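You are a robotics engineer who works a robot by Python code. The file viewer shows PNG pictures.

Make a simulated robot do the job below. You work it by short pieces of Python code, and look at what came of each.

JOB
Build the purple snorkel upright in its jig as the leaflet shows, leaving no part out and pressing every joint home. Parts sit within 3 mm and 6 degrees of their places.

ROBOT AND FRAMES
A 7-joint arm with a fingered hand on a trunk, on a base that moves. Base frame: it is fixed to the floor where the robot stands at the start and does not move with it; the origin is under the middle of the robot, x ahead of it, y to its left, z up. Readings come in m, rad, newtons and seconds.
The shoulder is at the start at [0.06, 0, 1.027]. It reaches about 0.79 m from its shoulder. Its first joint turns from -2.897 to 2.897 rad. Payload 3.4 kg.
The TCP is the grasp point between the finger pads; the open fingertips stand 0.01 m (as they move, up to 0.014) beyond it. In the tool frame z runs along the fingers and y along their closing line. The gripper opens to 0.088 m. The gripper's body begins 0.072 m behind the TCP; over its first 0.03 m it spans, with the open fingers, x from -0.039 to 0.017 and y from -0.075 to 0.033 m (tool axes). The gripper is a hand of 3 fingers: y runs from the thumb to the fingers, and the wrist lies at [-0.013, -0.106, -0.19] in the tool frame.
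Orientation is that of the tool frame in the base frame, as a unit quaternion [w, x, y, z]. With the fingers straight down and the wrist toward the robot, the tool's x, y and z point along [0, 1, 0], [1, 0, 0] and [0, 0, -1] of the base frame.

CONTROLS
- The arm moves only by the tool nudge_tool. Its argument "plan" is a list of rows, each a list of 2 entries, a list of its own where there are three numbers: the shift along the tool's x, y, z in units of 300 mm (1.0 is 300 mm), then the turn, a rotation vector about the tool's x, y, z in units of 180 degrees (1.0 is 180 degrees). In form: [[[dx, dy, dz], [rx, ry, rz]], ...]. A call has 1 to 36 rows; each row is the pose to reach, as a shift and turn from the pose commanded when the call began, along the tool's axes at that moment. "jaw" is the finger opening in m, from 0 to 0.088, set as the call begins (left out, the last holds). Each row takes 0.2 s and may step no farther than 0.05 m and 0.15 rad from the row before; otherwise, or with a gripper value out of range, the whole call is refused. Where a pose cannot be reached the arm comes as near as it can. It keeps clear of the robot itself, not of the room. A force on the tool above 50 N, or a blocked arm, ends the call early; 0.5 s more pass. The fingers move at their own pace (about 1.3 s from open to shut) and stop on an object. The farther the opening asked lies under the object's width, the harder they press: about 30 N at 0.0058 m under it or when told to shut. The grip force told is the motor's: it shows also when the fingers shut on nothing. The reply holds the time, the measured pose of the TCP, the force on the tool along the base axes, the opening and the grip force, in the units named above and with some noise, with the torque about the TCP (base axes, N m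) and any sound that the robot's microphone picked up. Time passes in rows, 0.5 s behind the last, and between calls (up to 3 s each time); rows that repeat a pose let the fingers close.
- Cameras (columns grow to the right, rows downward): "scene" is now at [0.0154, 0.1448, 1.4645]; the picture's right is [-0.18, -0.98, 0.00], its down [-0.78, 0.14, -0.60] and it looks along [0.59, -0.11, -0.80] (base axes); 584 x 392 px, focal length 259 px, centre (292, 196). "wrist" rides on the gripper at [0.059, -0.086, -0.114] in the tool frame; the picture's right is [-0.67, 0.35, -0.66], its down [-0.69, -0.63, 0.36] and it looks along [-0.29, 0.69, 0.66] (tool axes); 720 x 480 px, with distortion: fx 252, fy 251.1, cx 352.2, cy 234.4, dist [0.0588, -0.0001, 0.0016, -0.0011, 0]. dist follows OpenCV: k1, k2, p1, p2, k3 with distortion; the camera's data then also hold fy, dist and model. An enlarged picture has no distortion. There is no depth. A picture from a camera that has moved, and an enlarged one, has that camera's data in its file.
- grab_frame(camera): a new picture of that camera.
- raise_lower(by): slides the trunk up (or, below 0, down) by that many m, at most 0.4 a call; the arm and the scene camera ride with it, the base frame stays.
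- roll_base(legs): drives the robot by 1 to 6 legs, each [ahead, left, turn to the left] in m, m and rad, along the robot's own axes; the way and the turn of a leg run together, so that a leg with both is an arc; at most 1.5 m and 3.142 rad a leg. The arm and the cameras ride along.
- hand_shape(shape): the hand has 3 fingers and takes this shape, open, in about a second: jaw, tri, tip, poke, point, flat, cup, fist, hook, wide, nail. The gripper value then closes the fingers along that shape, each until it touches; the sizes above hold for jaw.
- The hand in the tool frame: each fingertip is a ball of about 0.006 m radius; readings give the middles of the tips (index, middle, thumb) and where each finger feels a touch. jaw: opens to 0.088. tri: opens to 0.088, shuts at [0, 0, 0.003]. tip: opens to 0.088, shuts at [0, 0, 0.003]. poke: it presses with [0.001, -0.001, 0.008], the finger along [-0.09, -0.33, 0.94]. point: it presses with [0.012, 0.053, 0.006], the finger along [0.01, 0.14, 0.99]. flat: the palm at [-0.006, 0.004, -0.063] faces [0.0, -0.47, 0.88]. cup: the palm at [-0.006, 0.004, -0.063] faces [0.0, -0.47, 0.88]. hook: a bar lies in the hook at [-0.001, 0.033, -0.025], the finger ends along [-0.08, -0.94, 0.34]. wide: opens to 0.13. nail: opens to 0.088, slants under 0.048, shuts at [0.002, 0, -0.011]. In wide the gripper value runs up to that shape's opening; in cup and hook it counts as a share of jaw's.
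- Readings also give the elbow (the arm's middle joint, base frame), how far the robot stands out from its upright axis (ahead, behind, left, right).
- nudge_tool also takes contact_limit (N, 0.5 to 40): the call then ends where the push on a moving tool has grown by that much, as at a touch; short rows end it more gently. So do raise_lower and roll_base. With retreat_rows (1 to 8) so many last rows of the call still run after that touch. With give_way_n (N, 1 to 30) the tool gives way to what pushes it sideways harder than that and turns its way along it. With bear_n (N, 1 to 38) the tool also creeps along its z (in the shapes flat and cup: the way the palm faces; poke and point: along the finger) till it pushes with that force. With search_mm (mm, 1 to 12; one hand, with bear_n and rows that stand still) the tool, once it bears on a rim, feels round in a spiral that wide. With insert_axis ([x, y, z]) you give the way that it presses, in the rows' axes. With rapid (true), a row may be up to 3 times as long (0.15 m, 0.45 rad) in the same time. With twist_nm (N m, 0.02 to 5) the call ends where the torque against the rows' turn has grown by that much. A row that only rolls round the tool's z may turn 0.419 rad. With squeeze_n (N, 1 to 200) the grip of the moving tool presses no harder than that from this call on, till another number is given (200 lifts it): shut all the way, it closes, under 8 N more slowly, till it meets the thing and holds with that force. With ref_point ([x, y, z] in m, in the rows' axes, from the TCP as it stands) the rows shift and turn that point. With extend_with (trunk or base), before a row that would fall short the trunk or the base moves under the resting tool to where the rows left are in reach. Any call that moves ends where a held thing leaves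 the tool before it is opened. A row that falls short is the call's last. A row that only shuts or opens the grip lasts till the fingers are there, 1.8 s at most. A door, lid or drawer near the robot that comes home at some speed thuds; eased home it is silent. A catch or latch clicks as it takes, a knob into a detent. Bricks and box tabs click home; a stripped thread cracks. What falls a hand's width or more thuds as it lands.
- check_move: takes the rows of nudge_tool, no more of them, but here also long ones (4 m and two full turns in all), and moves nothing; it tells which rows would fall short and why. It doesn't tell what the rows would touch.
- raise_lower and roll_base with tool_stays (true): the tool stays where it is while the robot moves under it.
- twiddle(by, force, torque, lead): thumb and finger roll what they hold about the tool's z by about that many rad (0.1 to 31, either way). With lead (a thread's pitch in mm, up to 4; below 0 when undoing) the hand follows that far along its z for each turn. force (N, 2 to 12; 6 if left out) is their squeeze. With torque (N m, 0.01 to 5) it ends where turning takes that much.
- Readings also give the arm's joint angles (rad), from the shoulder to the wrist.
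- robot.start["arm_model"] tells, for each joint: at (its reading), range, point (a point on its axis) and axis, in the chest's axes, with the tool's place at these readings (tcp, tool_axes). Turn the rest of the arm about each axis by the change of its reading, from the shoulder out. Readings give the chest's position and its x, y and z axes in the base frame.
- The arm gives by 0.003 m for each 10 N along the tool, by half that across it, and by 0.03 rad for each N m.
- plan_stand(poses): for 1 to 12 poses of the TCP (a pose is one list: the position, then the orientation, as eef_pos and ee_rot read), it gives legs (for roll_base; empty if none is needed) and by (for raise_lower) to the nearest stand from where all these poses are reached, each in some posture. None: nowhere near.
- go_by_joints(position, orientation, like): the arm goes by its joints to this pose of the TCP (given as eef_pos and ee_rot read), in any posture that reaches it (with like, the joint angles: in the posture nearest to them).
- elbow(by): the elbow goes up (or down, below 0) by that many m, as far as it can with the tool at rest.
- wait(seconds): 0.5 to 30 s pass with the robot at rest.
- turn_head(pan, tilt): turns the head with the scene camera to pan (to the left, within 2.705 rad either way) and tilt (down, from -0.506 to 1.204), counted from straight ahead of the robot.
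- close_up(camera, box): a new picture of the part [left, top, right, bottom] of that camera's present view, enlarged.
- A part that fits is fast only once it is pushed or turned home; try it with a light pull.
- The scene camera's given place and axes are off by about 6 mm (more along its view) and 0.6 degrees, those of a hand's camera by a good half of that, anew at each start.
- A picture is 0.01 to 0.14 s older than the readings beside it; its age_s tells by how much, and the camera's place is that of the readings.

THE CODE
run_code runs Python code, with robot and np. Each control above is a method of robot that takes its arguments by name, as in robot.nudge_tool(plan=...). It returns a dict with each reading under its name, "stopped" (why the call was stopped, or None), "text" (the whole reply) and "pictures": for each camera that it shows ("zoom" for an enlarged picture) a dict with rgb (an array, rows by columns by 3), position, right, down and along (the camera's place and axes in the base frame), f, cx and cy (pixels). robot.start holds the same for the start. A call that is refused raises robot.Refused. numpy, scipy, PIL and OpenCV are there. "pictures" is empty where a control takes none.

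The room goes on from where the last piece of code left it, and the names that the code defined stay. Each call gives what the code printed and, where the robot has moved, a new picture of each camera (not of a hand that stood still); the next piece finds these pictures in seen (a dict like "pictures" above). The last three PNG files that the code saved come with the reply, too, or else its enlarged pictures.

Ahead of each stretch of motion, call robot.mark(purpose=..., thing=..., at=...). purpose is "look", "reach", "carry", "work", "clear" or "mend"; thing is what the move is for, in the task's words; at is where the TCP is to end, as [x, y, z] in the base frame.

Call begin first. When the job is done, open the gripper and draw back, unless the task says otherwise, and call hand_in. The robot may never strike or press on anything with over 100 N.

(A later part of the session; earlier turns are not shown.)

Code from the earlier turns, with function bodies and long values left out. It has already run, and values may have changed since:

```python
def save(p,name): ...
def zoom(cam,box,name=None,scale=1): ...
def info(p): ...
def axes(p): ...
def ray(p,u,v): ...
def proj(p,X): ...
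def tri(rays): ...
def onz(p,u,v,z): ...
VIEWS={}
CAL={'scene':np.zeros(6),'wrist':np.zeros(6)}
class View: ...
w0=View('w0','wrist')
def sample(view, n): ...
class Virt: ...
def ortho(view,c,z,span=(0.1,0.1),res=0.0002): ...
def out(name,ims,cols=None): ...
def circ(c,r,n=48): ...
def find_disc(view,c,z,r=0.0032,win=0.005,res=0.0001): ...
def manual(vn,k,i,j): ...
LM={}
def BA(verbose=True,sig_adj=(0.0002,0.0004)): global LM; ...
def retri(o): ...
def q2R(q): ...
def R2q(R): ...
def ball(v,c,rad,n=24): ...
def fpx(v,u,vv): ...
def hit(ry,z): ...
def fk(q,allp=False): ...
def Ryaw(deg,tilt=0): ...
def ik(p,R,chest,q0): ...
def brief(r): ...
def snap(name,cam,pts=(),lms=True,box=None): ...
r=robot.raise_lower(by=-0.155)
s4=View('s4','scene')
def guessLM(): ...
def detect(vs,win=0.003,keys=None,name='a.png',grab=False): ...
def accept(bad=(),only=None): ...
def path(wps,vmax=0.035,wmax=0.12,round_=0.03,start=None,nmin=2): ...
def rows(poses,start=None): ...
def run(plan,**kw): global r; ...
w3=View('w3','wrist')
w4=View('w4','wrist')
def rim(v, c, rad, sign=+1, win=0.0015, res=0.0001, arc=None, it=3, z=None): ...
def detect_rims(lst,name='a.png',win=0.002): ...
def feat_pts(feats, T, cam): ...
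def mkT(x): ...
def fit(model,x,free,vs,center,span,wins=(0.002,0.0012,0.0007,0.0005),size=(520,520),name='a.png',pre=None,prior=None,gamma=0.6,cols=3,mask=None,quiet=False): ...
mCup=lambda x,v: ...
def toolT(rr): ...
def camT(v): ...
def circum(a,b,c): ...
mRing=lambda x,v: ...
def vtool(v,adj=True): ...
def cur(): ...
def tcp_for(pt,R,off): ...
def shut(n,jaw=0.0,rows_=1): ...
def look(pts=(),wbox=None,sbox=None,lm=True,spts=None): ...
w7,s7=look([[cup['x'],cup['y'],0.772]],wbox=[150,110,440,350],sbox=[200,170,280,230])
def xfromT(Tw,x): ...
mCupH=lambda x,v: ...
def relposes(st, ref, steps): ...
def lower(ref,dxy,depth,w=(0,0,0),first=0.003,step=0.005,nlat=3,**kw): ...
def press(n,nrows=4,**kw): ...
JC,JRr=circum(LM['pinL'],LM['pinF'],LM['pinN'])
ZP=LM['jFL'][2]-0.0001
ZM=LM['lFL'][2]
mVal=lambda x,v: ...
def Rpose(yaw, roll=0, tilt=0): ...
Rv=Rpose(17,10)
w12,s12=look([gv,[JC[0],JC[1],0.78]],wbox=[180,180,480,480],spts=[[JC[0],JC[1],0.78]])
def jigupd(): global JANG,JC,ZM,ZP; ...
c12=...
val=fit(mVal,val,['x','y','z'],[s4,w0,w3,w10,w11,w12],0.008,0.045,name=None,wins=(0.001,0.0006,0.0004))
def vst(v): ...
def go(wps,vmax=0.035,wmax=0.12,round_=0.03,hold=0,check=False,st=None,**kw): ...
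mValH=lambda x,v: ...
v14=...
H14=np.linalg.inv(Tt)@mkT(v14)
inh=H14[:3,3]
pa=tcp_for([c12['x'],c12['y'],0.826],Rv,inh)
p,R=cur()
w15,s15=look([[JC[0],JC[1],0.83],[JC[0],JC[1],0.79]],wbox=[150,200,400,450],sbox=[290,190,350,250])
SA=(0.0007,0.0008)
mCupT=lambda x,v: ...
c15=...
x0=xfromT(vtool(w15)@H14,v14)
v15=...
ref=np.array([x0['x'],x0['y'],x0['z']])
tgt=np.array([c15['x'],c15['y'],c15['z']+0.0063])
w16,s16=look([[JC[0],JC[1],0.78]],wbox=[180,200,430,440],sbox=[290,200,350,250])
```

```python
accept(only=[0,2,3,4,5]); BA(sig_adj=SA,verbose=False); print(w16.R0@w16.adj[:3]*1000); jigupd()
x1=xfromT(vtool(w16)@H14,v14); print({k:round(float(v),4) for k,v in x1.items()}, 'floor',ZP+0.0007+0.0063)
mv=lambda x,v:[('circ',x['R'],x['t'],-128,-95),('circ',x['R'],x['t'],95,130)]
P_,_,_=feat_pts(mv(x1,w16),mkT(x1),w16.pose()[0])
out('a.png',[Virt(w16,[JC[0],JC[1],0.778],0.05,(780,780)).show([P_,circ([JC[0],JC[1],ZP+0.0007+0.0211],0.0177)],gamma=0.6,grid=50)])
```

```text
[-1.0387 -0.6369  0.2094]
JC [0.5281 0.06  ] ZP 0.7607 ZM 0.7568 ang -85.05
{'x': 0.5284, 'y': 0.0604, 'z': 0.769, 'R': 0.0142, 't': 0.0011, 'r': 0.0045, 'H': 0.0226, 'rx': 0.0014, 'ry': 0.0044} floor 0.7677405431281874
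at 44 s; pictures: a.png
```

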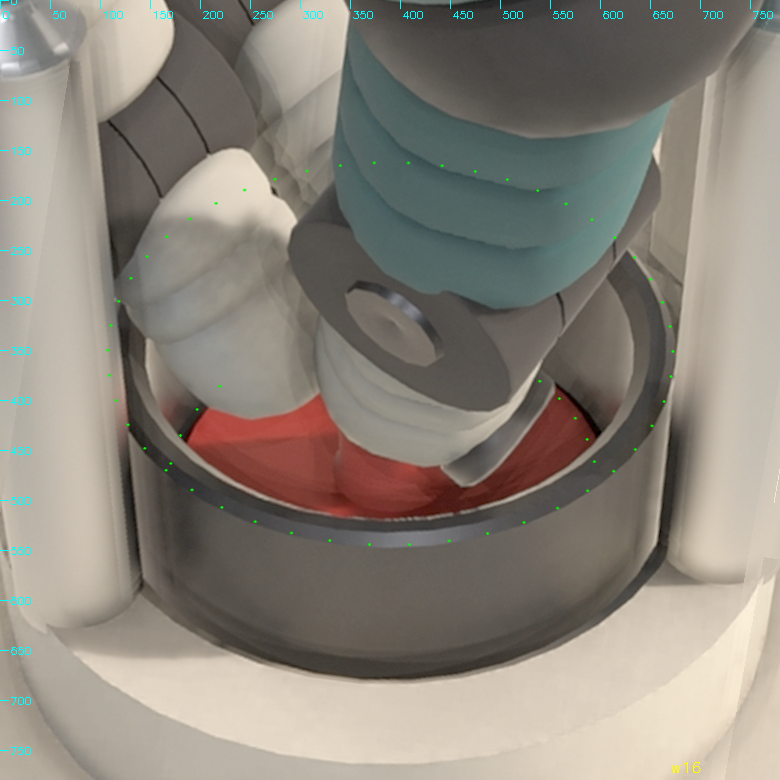

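```python
def down_axis():
    p,R=cur(); return (R.T@np.array([0,0,-1.])).tolist()
robot.mark(purpose="work",thing="red valve (step 3), press home",at=[0.527,0.063,0.787])
press(8,nrows=5,insert_axis=down_axis(),squeeze_n=8); print(r['fingertips'])
w17,s17=look([[JC[0],JC[1],0.778]],wbox=[290,220,400,330],spts=[])
out('a.png',[Virt(w17,[JC[0],JC[1],0.778],0.05,(780,780)).show(gamma=0.6,grid=50)])
```

```text
t=45.0 | stopped=None | eef_pos=[0.5283, 0.0635, 0.7872] | ee_rot=[0.072, 0.592, 0.801, -0.052] | ft_force=[-1.0, 0.3, 8.0] | moment=[0.01, 0.02, -0.01] | gripper_width=0.0 | grasp_force=8.3 | joint angles=[-0.049, -0.164, -0.038, 2.379, 0.12, 0.26, -0.454]
   extra {'mean force': [-0.67, 0.85, 4.85], 'touch': [None, [-0.0081, 0.0036, 0.0032], [-0.0018, -0.0027, 0.0022]], "joints allow a turn about the tool's z of": [0.0, 0.0]}
   moved mm [ 0.2 -0.2 -2.4]
    ['mean force: [-0.67, 0.85, 4.85]', 'touch: [-, [-0.0081, 0.0036, 0.0032], [-0.0018, -0.0027, 0.0022]]', "joints allow a turn about the tool's z of: [0.0, 0.0]"]
[[0.0043, 0.0014, 0.0016], [-0.01, 0.0071, 0.0036], [0.0003, -0.0055, 0.0015]]
views w17 s17
at 45 s; pictures: scene, wrist, a.png
```

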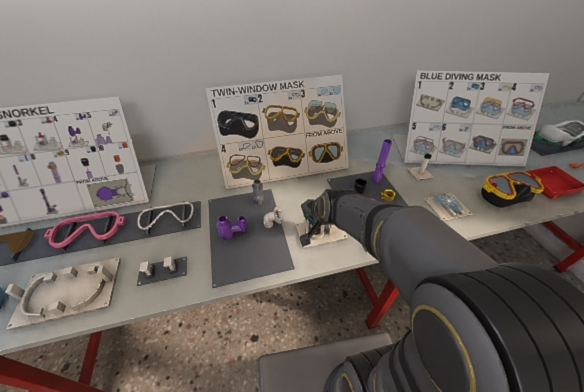

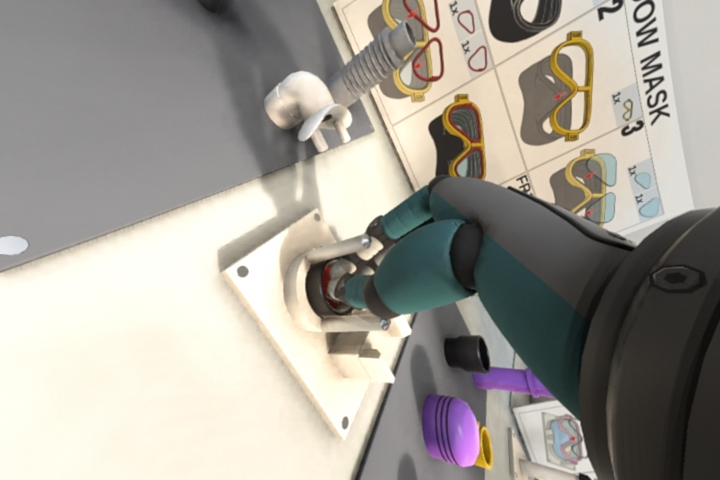

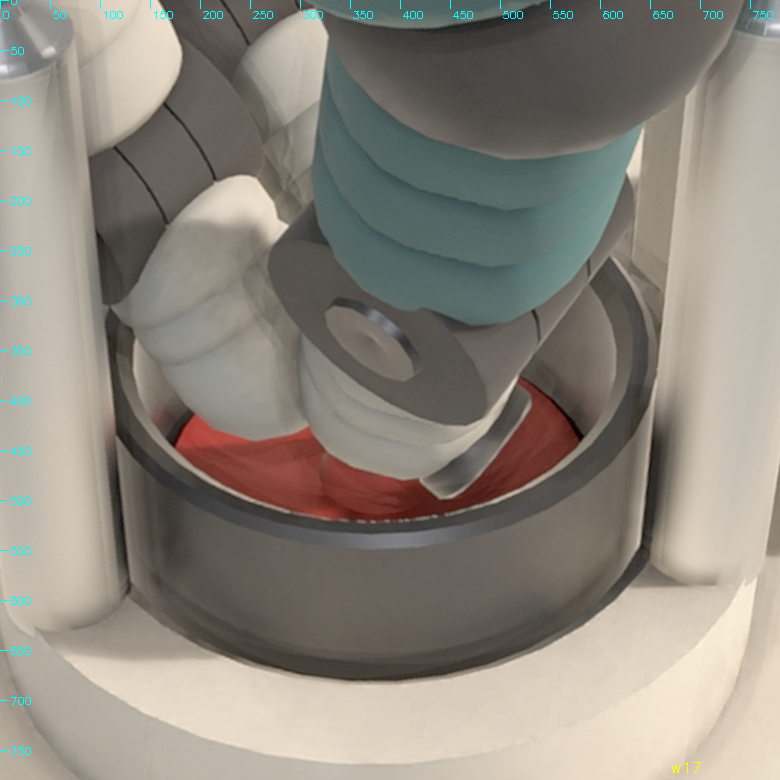

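```python
def vmove(ds,**kw):
    st=cur(); ps=[(st[0]+np.array([0,0,d]),st[1]) for d in ds]; run(rows(ps,st),**kw); p,R=cur(); print('   moved mm',np.round((p-st[0])*1000,1),'tips',r['fingertips'])
robot.mark(purpose="clear",thing="red valve (step 3)",at=[0.528,0.063,0.86])
vmove([0.003,0.005])
mBody=lambda x,v:[('circ',x['ri'],x['H'],-180,180),('limb',x['rs'],x['H']-0.012,x['H']-0.003,6),('limb',x['R'],0.016,0.05,14),('circ',x['rb']-0.0007,0.0,-60,60),('limb',x['rb'],0.002,0.008,4),('circ',x['R'],x['h1'],-60,60)]
body=fit(mBody,dict(x=LM['Btop'][0],y=LM['Btop'][1],z=ZM,ri=0.0092,H=LM['Btop'][2]-ZM,rs=0.012,R=0.018,rb=0.015,h1=0.012),['x','y','z','H','rs','R','rb','h1','ri'],[s4,w3,w4,w7,w12,w0],0.035,0.11,wins=(0.0012,0.0007,0.0005))
```

```text
t=45.7 | stopped=None | eef_pos=[0.5269, 0.0622, 0.7894] | ee_rot=[0.072, 0.592, 0.801, -0.052] | ft_force=[0.2, 0.8, 1.0] | moment=[0.02, 0.05, 0.02] | gripper_width=0.0 | grasp_force=8.1 | joint angles=[-0.049, -0.169, -0.042, 2.375, 0.12, 0.271, -0.457]
   extra {'touch': [None, [-0.0079, 0.0033, 0.004], [-0.0018, -0.0021, 0.0029]], "joints allow a turn about the tool's z of": [0.0, 0.0]}
   moved mm [-1.3 -0.7  2.8] tips [[0.0043, 0.0014, 0.0016], [-0.01, 0.0071, 0.0036], [0.0003, -0.0055, 0.0015]]
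code24:15: RuntimeWarning: invalid value encountered in arccos
  a=az+sg*np.arccos(min(1,rad/D)); z=np.linspace(z0,z1,n)
{'x': (558.12, 0.02), 'y': (293.37, 0.02), 'z': (757.73, 0.09), 'H': (68.81, 0.09), 'rs': (11.52, 0.03), 'R': (18.0, 0.02), 'rb': (15.64, 0.07), 'h1': (10.83, 0.1), 'ri': (9.22, 0.02)} med 0.038 n 666
at 46 s; pictures: scene, wrist, a.png
```

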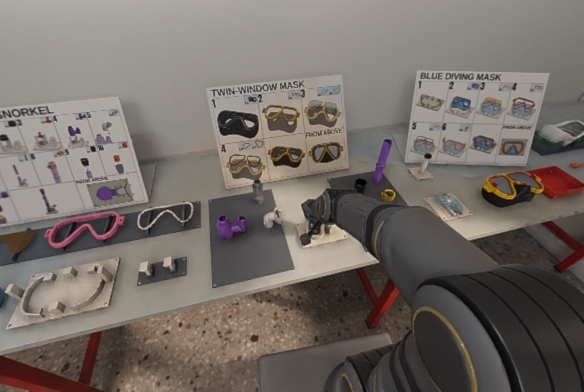

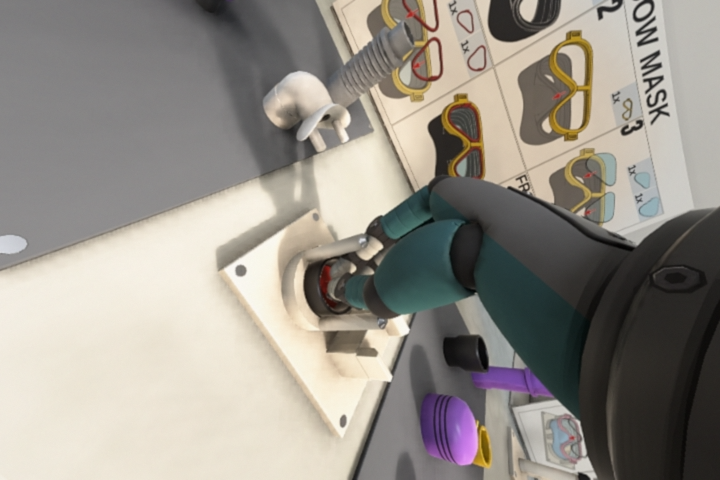

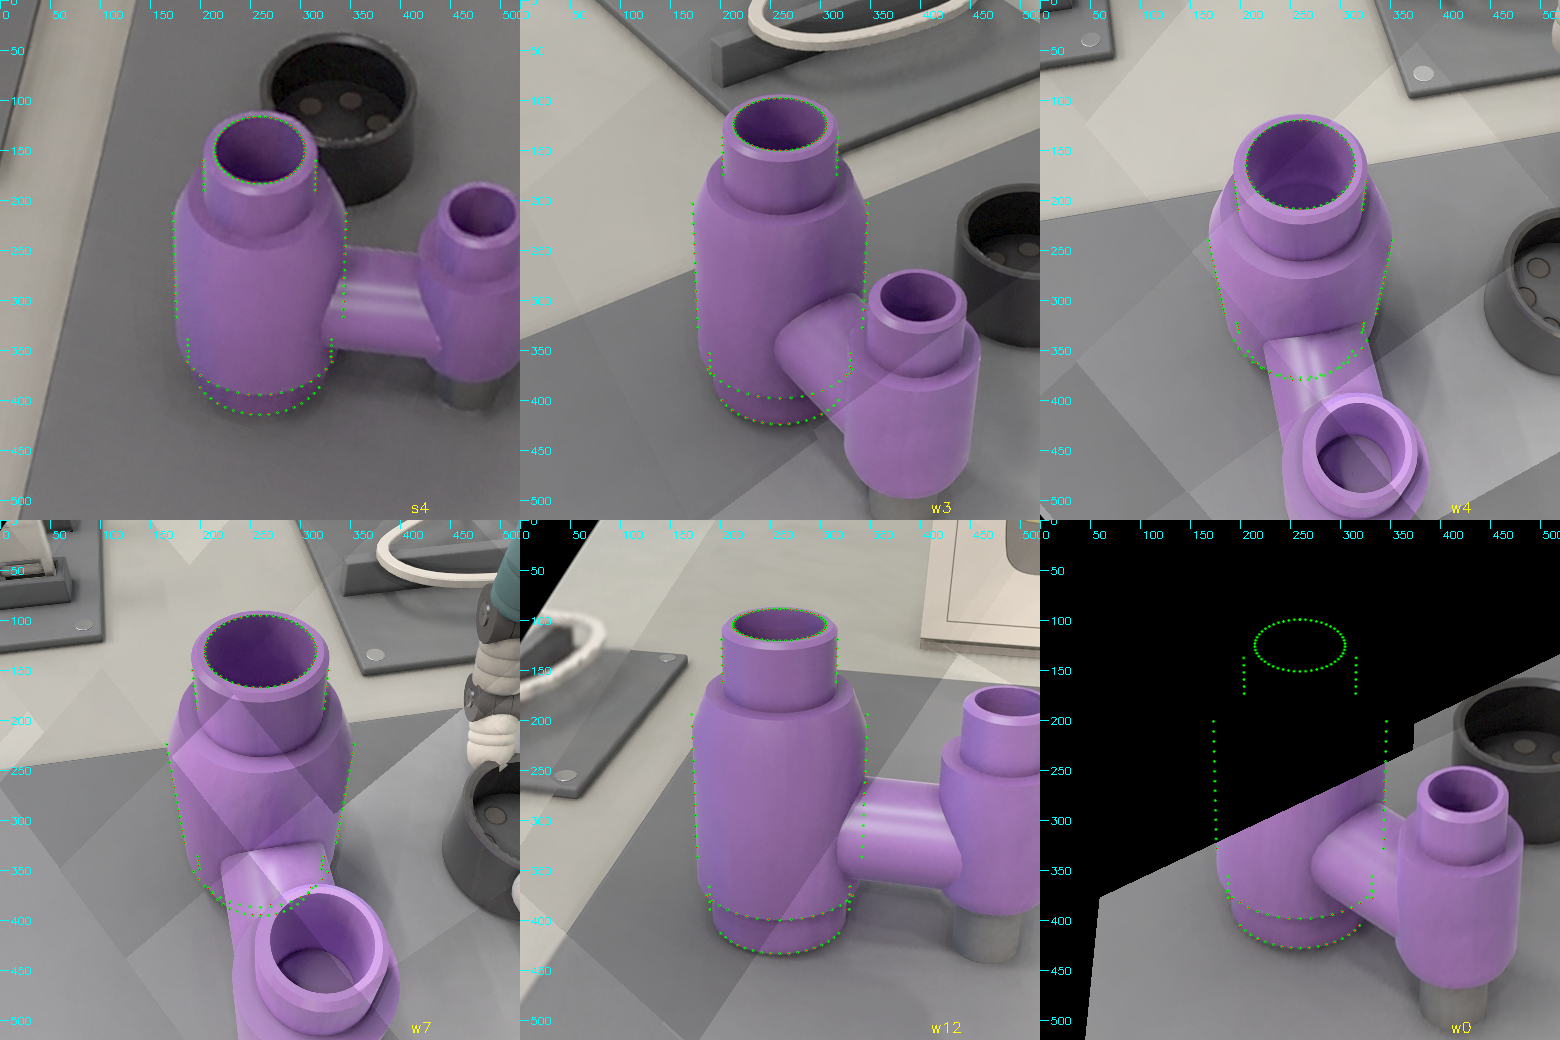

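```python
p,R=cur()
go([(p+[0,0,0.068],R)],vmax=0.016,jaw=0.011)
w18,s18=look([[JC[0],JC[1],0.78]],wbox=[220,240,400,400],sbox=[290,200,350,250])
out('a.png',[Virt(v,[JC[0],JC[1],0.782],0.07,(780,780)).show(gamma=0.7,grid=50) for v in (s18,w18)])
detect([w18],keys=['j','pin','lN','lFR'],name='b.png',grab=True,win=0.002)
```

```text
t=48.6 | stopped=None | eef_pos=[0.5277, 0.0625, 0.8556] | ee_rot=[0.071, 0.592, 0.801, -0.052] | ft_force=[-0.5, 0.1, 0.3] | moment=[-0.01, 0.02, 0.02] | gripper_width=0.0102 | grasp_force=0.1 | joint angles=[-0.021, -0.283, -0.012, 2.246, 0.07, 0.513, -0.398]
   extra {'touch': [[-0.0009, 0.0056, 0.003], [-0.007, 0.0096, 0.003], None], "joints allow a turn about the tool's z of": [2.793, -2.793]}
   now [0.5286 0.0625 0.8544] err mm [ 0.9  0.5 -2.1] mrad [0.4 1.4 0.3]
views w18 s18
at 49 s; pictures: scene, wrist, a.png, b.png
```

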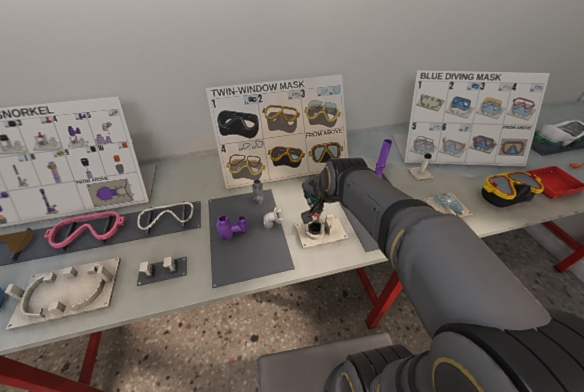

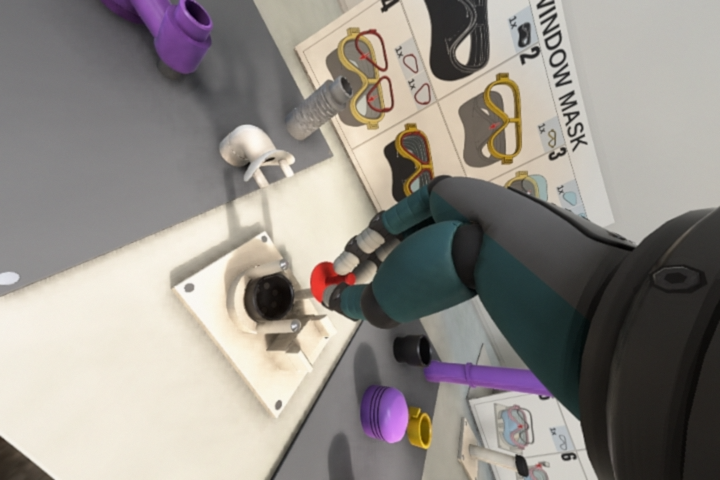

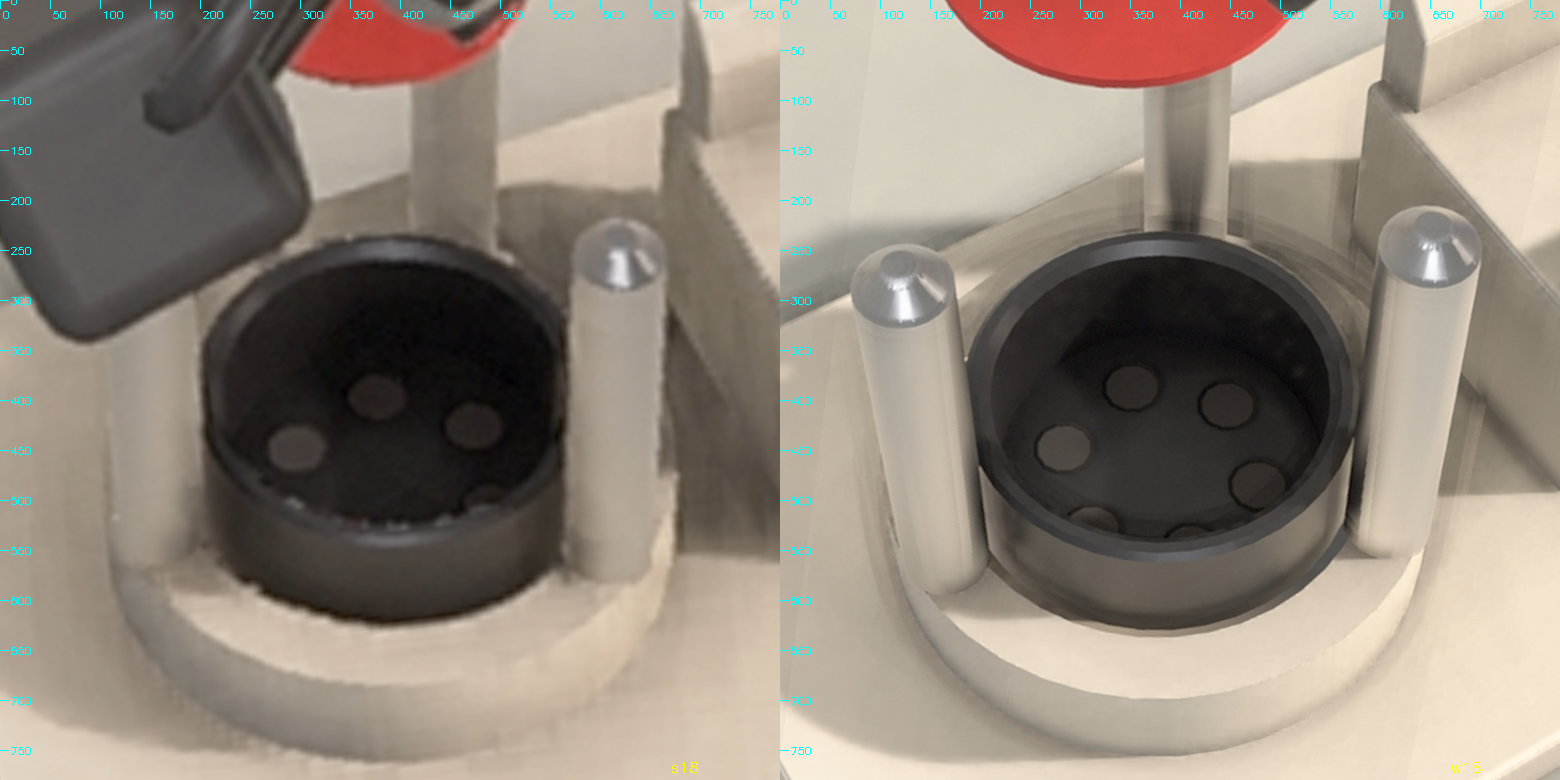

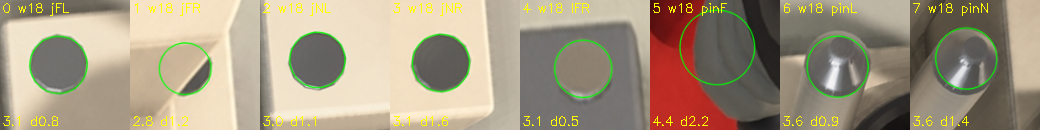

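```python
accept(only=[0,2,3,4]); BA(sig_adj=SA,verbose=False); jigupd()
print(r['fingertips'],r['touch'])
Tt=vtool(w18); x0=xfromT(Tt@H14,v14)
w18.cover([280,210,420,340])
tips=np.array(r['fingertips'])@Tt[:3,:3].T+Tt[:3,3]
out('a.png',[Virt(v,[x0['x'],x0['y'],x0['z']+0.01],0.06,(780,780)).show([ball(v,t,0.006) for t in tips],gamma=0.7,grid=50) for v in (s18,w18)])
```

```text
JC [0.5283 0.0599] ZP 0.7603 ZM 0.7563 ang -85.05
[[0.0043, 0.0074, 0.0021], [-0.0099, 0.0129, 0.0039], [0.0003, -0.0128, 0.003]] [[-0.0009, 0.0056, 0.003], [-0.007, 0.0096, 0.003], None]
at 49 s; pictures: a.png
```

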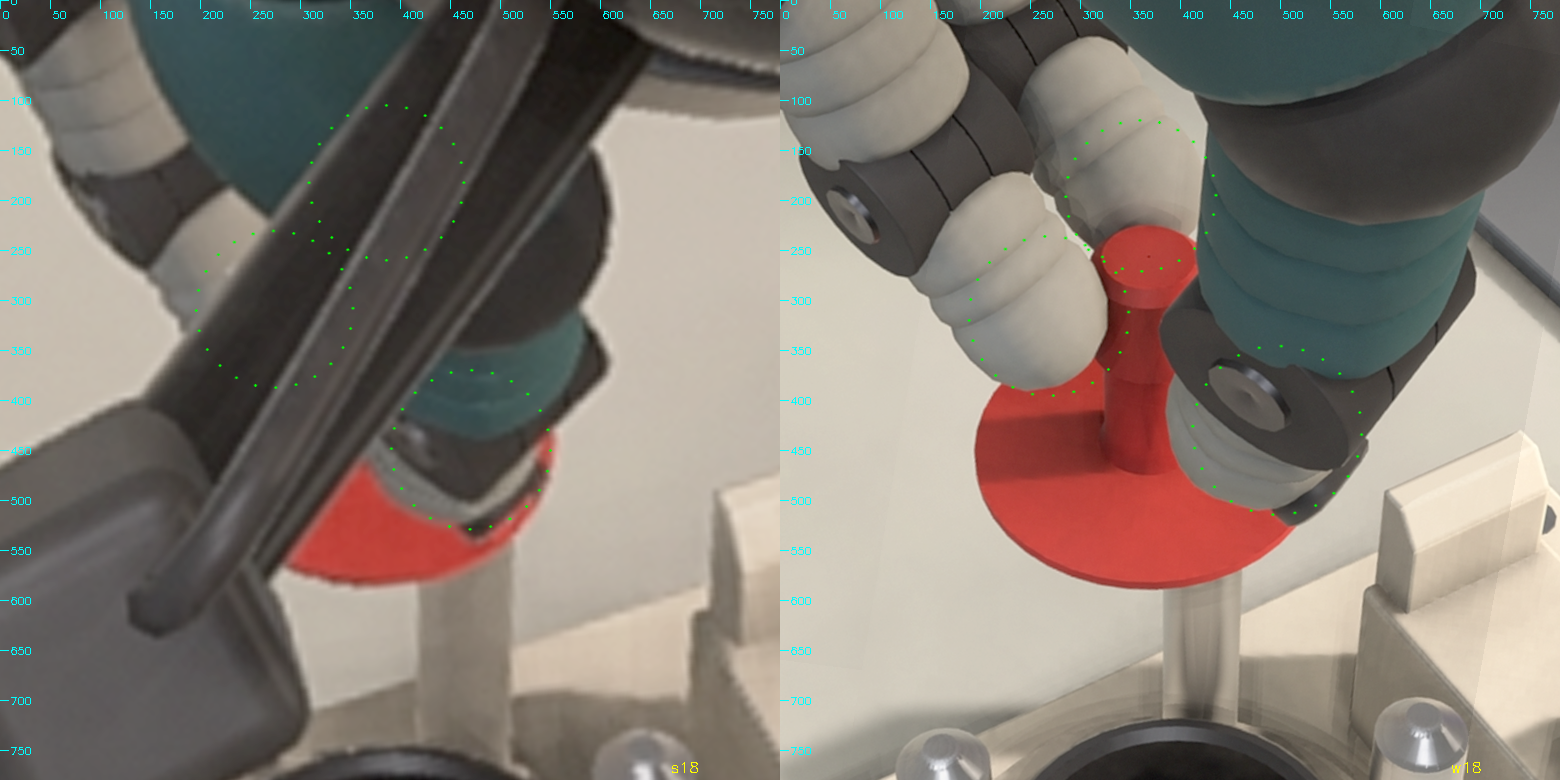

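```python
mValW=lambda x,v:([('circ',x['R'],x['t'],-122,-90),('circ',x['R'],0.0001,-80,45),('circ',x['R'],x['t'],-45,35),('circ',x['r']-0.001,x['H'],-180,180)] if v.cam=='wrist' else [('circ',x['R'],0.0001,-28,35)])
xg=dict(x0); vt=Virt(w18,[x0['x'],x0['y'],x0['z']+0.01],0.06,(780,780)); P=vt.onz(368,257,x0['z']+0.0226); print(P)
xg.update(x=P[0],y=P[1])
v18=fit(mValW,xg,['x','y','z','rx','ry'],[s18,w18],0.01,0.05,size=(780,780),wins=(0.0015,0.0008,0.0004,0.0003),gamma=0.8,prior={'z':(x0['z'],0.002)})
H18=np.linalg.inv(Tt)@mkT(v18); print(H18,H18@np.array([0,0,0.0165,1]))
c18=fit(mCupT,dict(c12,x=JC[0],y=JC[1],z=ZP+0.0006),['x','y','z'],[s18,w18],0.02,0.06,wins=(0.0008,0.0005),name=None,prior={'z':(ZP+0.0007,0.0002)})
```

```text
[0.53   0.0613 0.8588]
{'x': (534.35, 0.31), 'y': (59.58, 0.13), 'z': (833.87, 0.45), 'rx': (-22.2, 6.84), 'ry': (-73.24, 9.02)} med 0.027 n 91
[[-0.2993  0.9452 -0.1305 -0.0004]
 [ 0.9539  0.2933 -0.0635  0.0055]
 [-0.0218 -0.1434 -0.9894  0.022 ]
 [ 0.      0.      0.      1.    ]] [-0.0026  0.0045  0.0056  1.    ]
{'x': (528.13, 0.15), 'y': (59.79, 0.08), 'z': (761.06, 0.23)} med 0.103 n 133
at 49 s; pictures: a.png
```

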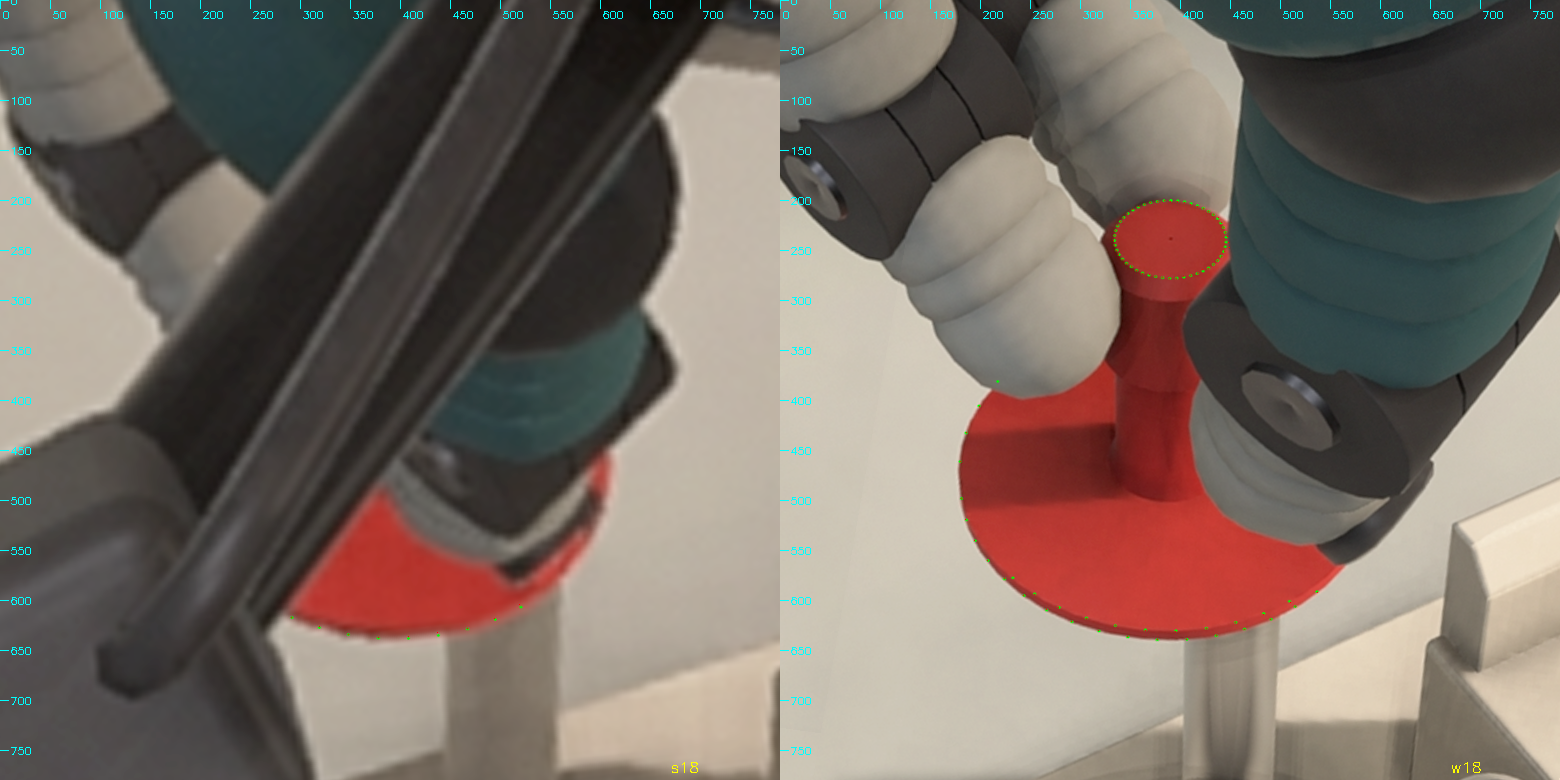

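```python
ref=np.array([v18['x'],v18['y'],v18['z']]); tgt=np.array([c18['x'],c18['y'],c18['z']+0.0063+0.002])
robot.mark(purpose="mend",thing="red valve (step 3) back into the cup",at=(cur()[0]+tgt-ref).tolist())
lower(ref,(tgt-ref)[:2],ref[2]-tgt[2],contact_limit=2.5,first=0.006)
print(r['fingertips'])
w19,s19=look([[JC[0],JC[1],0.78]],wbox=[260,210,430,380],spts=[])
out('a.png',[Virt(w19,[JC[0],JC[1],0.782],0.06,(780,780)).show(gamma=0.6,grid=50)])
```

```text
t=52.6 | stopped=stopped in row 15: the force on the tool changed by as much as was asked; the commanded pose now lies on the row's line, as far along as the tool got | eef_pos=[0.5227, 0.0644, 0.7962] | ee_rot=[0.072, 0.592, 0.801, -0.052] | ft_force=[0.3, 0.6, 1.7] | moment=[-0.04, -0.04, -0.02] | gripper_width=0.0103 | grasp_force=0.0 | joint angles=[-0.044, -0.209, -0.033, 2.386, 0.101, 0.3, -0.433]
   extra {'touch': [None, [-0.0058, 0.0099, 0.0103], None], "joints allow a turn about the tool's z of": [0.0, 0.0], 'stopped in row 15': "the force on the tool changed by as much as was asked; the commanded pose now lies on the row's line, as far along as the tool got"}
   moved mm [ -6.8   1.2 -58.8] planned [ -6.2   0.2 -64.5]
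    ["stopped in row 15: the force on the tool changed by as much as was asked; the commanded pose now lies on the row's line, as far along as the tool got"]
[[0.005, 0.0115, 0.0044], [-0.0094, 0.0111, 0.0014], [0.0003, -0.0128, 0.003]]
views w19 s19
at 53 s; pictures: scene, wrist, a.png
```

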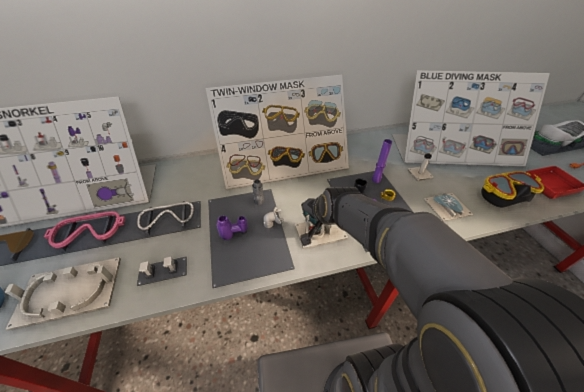

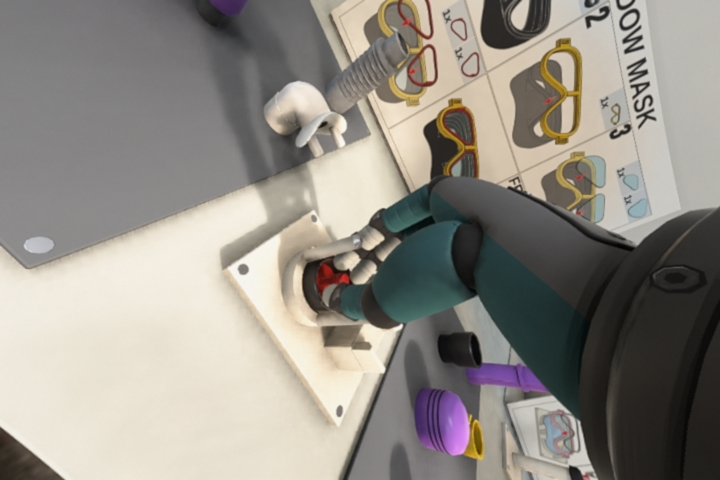

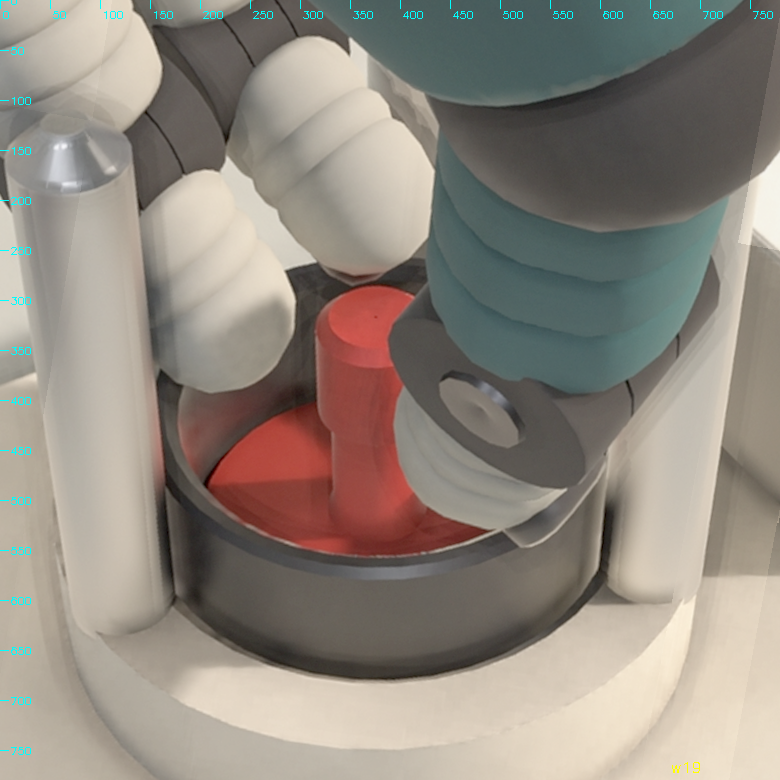

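```python
Rb=Ryaw(55); body=fit(mBody,body,['x','y','z'],[s4,w3,w4,w7,w12],0.035,0.11,wins=(0.0015,0.0007,0.0005),name=None)
gb=np.array([body['x'],body['y'],body['z']+0.0605]); offb=[-0.0017,0.0,0.003]; pb=tcp_for(gb,Rb,offb); print(pb)
robot.mark(purpose="reach",thing="purple body (step 4)",at=pb.tolist())
p,R=cur()
go([(np.r_[p[:2],0.862],R),(np.r_[pb[:2],0.868],Rb),(np.r_[pb[:2],0.853],Rb)],vmax=0.027,round_=0.022,jaw=0.017)
print(r['fingertips'])
w20,s20=look([gb],wbox=[200,150,440,440],spts=[[JC[0],JC[1],0.78],gb])
c20=fit(mCupT,dict(c18),['x','y','z'],[s20],0.02,0.06,wins=(0.0008,0.0005),name=None,prior={'z':(ZP+0.0007,0.0002)})
vv=dict(val,x=c20['x'],y=c20['y'],z=c20['z']+0.0063)
P_,_,_=feat_pts([('circ',vv['R'],vv['t'],100,260),('circ',0.0035,vv['H'],-180,180)],mkT(vv),s20.pose()[0])
out('a.png',[Virt(s20,[JC[0],JC[1],0.782],0.06,(780,780)).show([P_],gamma=0.6,grid=50),Virt(w20,gb,0.13,(780,780)).show(gamma=0.7,grid=50)])
detect([w20],keys=['s','g','l'],name='b.png',grab=True,win=0.002)
```

```text
{'x': (558.28, 0.02), 'y': (293.34, 0.02), 'z': (757.29, 0.02)} med 0.033 n 621
[0.5569 0.2943 0.8208]
t=56.3 | stopped=None | eef_pos=[0.5561, 0.2946, 0.8514] | ee_rot=[0.0, 0.3, 0.954, -0.003] | ft_force=[-0.1, 0.1, -0.8] | moment=[-0.02, -0.01, -0.02] | gripper_width=0.016 | grasp_force=0.1 | joint angles=[-0.326, 0.164, 0.093, 1.775, 0.482, 0.696, -0.843]
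   extra {"joints allow a turn about the tool's z of": [2.618, -1.745]}
   now [0.5564 0.2949 0.8529] err mm [-0.5  0.6 -0.1] mrad [-4.4  5.6  1.9]
[[0.0055, 0.0136, 0.0039], [-0.0094, 0.0146, 0.0036], [0.0005, -0.0151, 0.0035]]
views w20 s20
{'x': (528.69, 0.23), 'y': (59.75, 0.12), 'z': (760.97, 0.27)} med 0.174 n 39
at 56 s; pictures: scene, wrist, a.png, b.png
```

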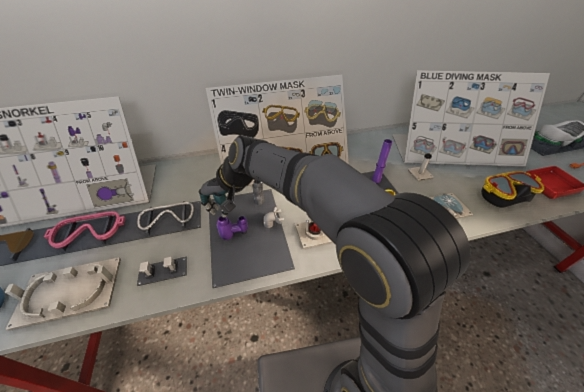

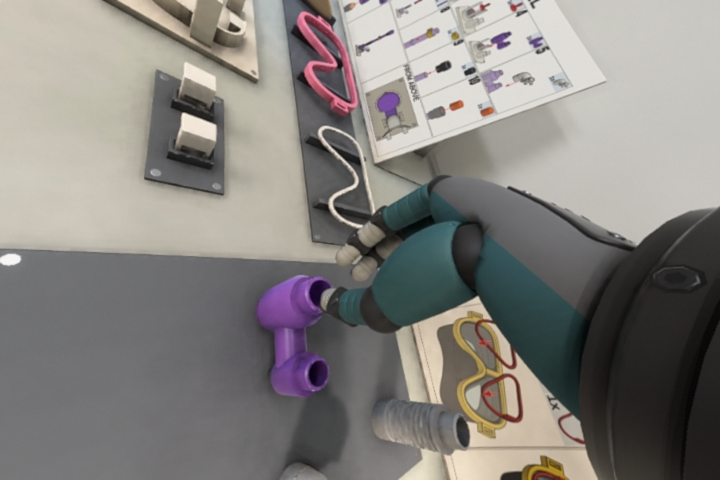

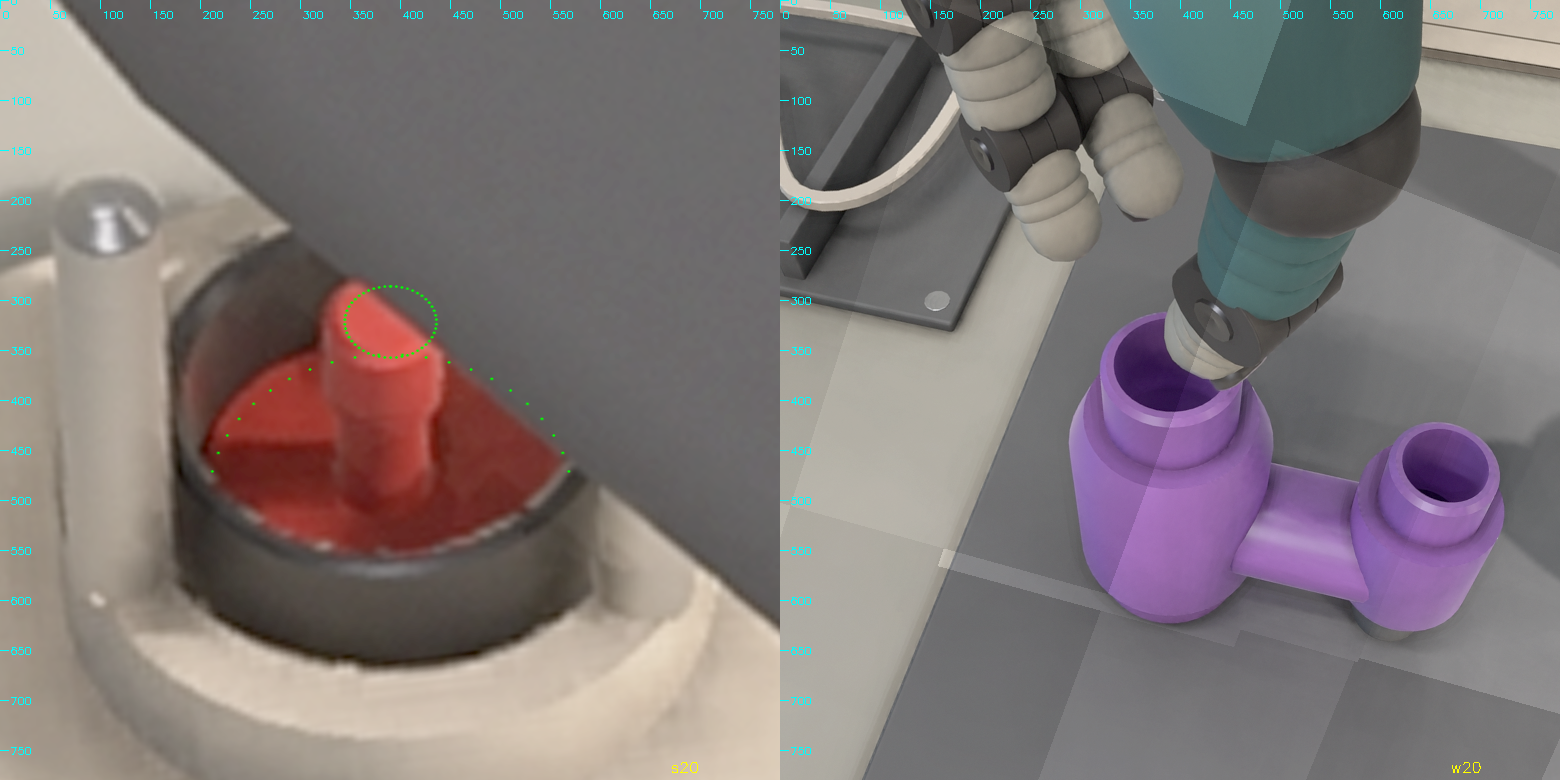

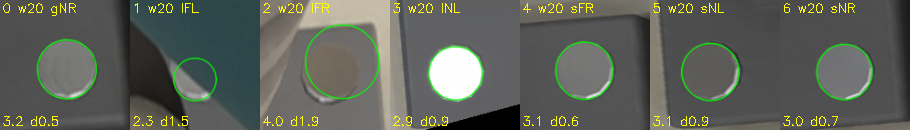

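```python
accept(only=[0,3,4,5,6]); w20.cover([330,0,610,170]); w20.cover([360,380,490,470])
detect_rims([('Stop',LM['Stop'],0.007,1,[w20]),('Ftop',LM['Ftop'],0.0084,1,[w20])],name='b.png'); accept()
BA(sig_adj=SA,verbose=False); jigupd(); print(w20.R0@w20.adj[:3]*1000)
body=fit(mBody,body,['x','y','z'],[s4,w3,w4,w7,w12,w20],0.035,0.11,wins=(0.001,0.0007,0.0005),name=None)
ry=fpx(w20,440,70); X=ry[0]+ry[1]*0.5
out('a.png',[Virt(w20,X,0.42,(1500,900)).show(gamma=0.9)])
```

```text
JC [0.5283 0.0599] ZP 0.7604 ZM 0.7564 ang -85.02
[ 0.5824  0.3522 -0.3597]
{'x': (558.2, 0.02), 'y': (293.29, 0.02), 'z': (757.39, 0.02)} med 0.072 n 743
at 56 s; pictures: b.png, a.png
```

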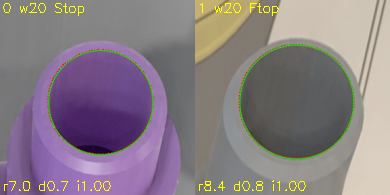

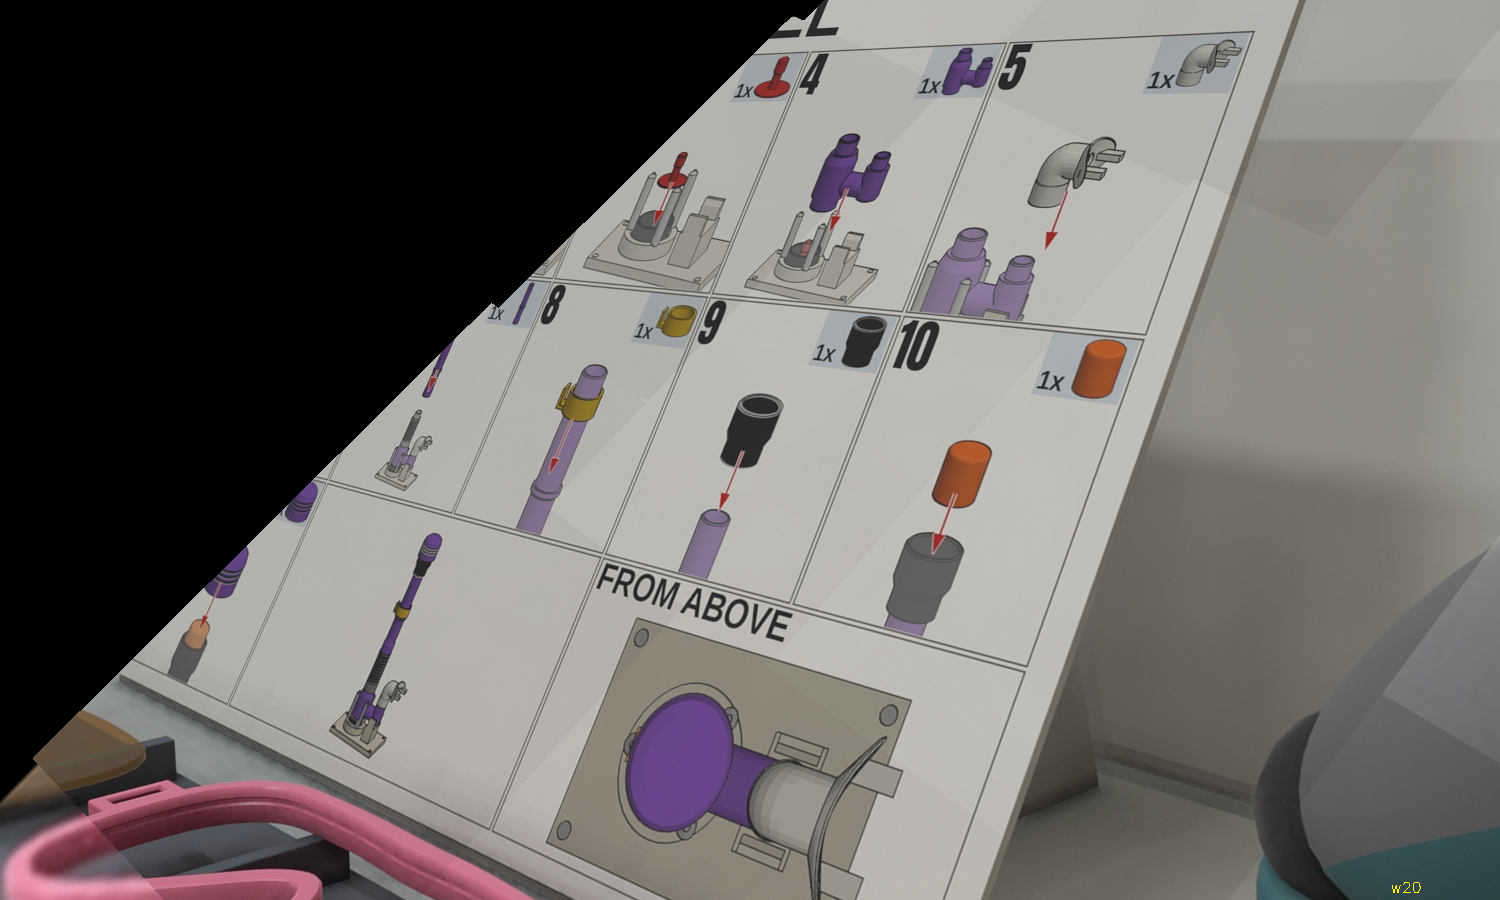

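```python
mB2=lambda x,v:[('circ',x['rs'],x['hl'],-50,50),('circ',x['rl'],x['hl'],-50,50)]
b2=fit(mB2,dict(body,hl=0.0545,rl=0.015),['hl','rl'],[w3,w4,w12,w20],0.055,0.05,wins=(0.0015,0.0007,0.0005),size=(390,390),cols=4)
mS=lambda x,v:[('circ',x['ri'],x['H'],-180,180),('limb',x['rs'],x['H']-0.009,x['H']-0.003,6),('limb',x['R'],0.02,0.042,10),('circ',x['R'],x['h0'],-50,50),('circ',x['rs'],x['hl'],-50,50)]
sm=fit(mS,dict(x=LM['Stop'][0],y=LM['Stop'][1],z=body['z'],ri=0.007,H=LM['Stop'][2]-body['z'],rs=0.0093,R=0.0125,h0=0.016,hl=0.045),['x','y','H','rs','R','h0','hl'],[w3,w12,w20,w0],0.035,0.06,wins=(0.002,0.001,0.0005),size=(390,520),cols=4,name='b.png')
print('branch',np.hypot(sm['x']-body['x'],sm['y']-body['y']),np.degrees(np.arctan2(sm['y']-body['y'],sm['x']-body['x'])))
```

```text
{'hl': (54.82, 0.04), 'rl': (14.99, 0.05)} med 0.048 n 110
{'x': (562.26, 0.03), 'y': (247.42, 0.02), 'H': (56.67, 0.04), 'rs': (9.01, 0.03), 'R': (12.46, 0.03), 'h0': (15.72, 0.12), 'hl': (44.7, 0.06)} med 0.069 n 429
branch 0.04604724465803256 -84.94300943285471
at 56 s; pictures: a.png, b.png
```

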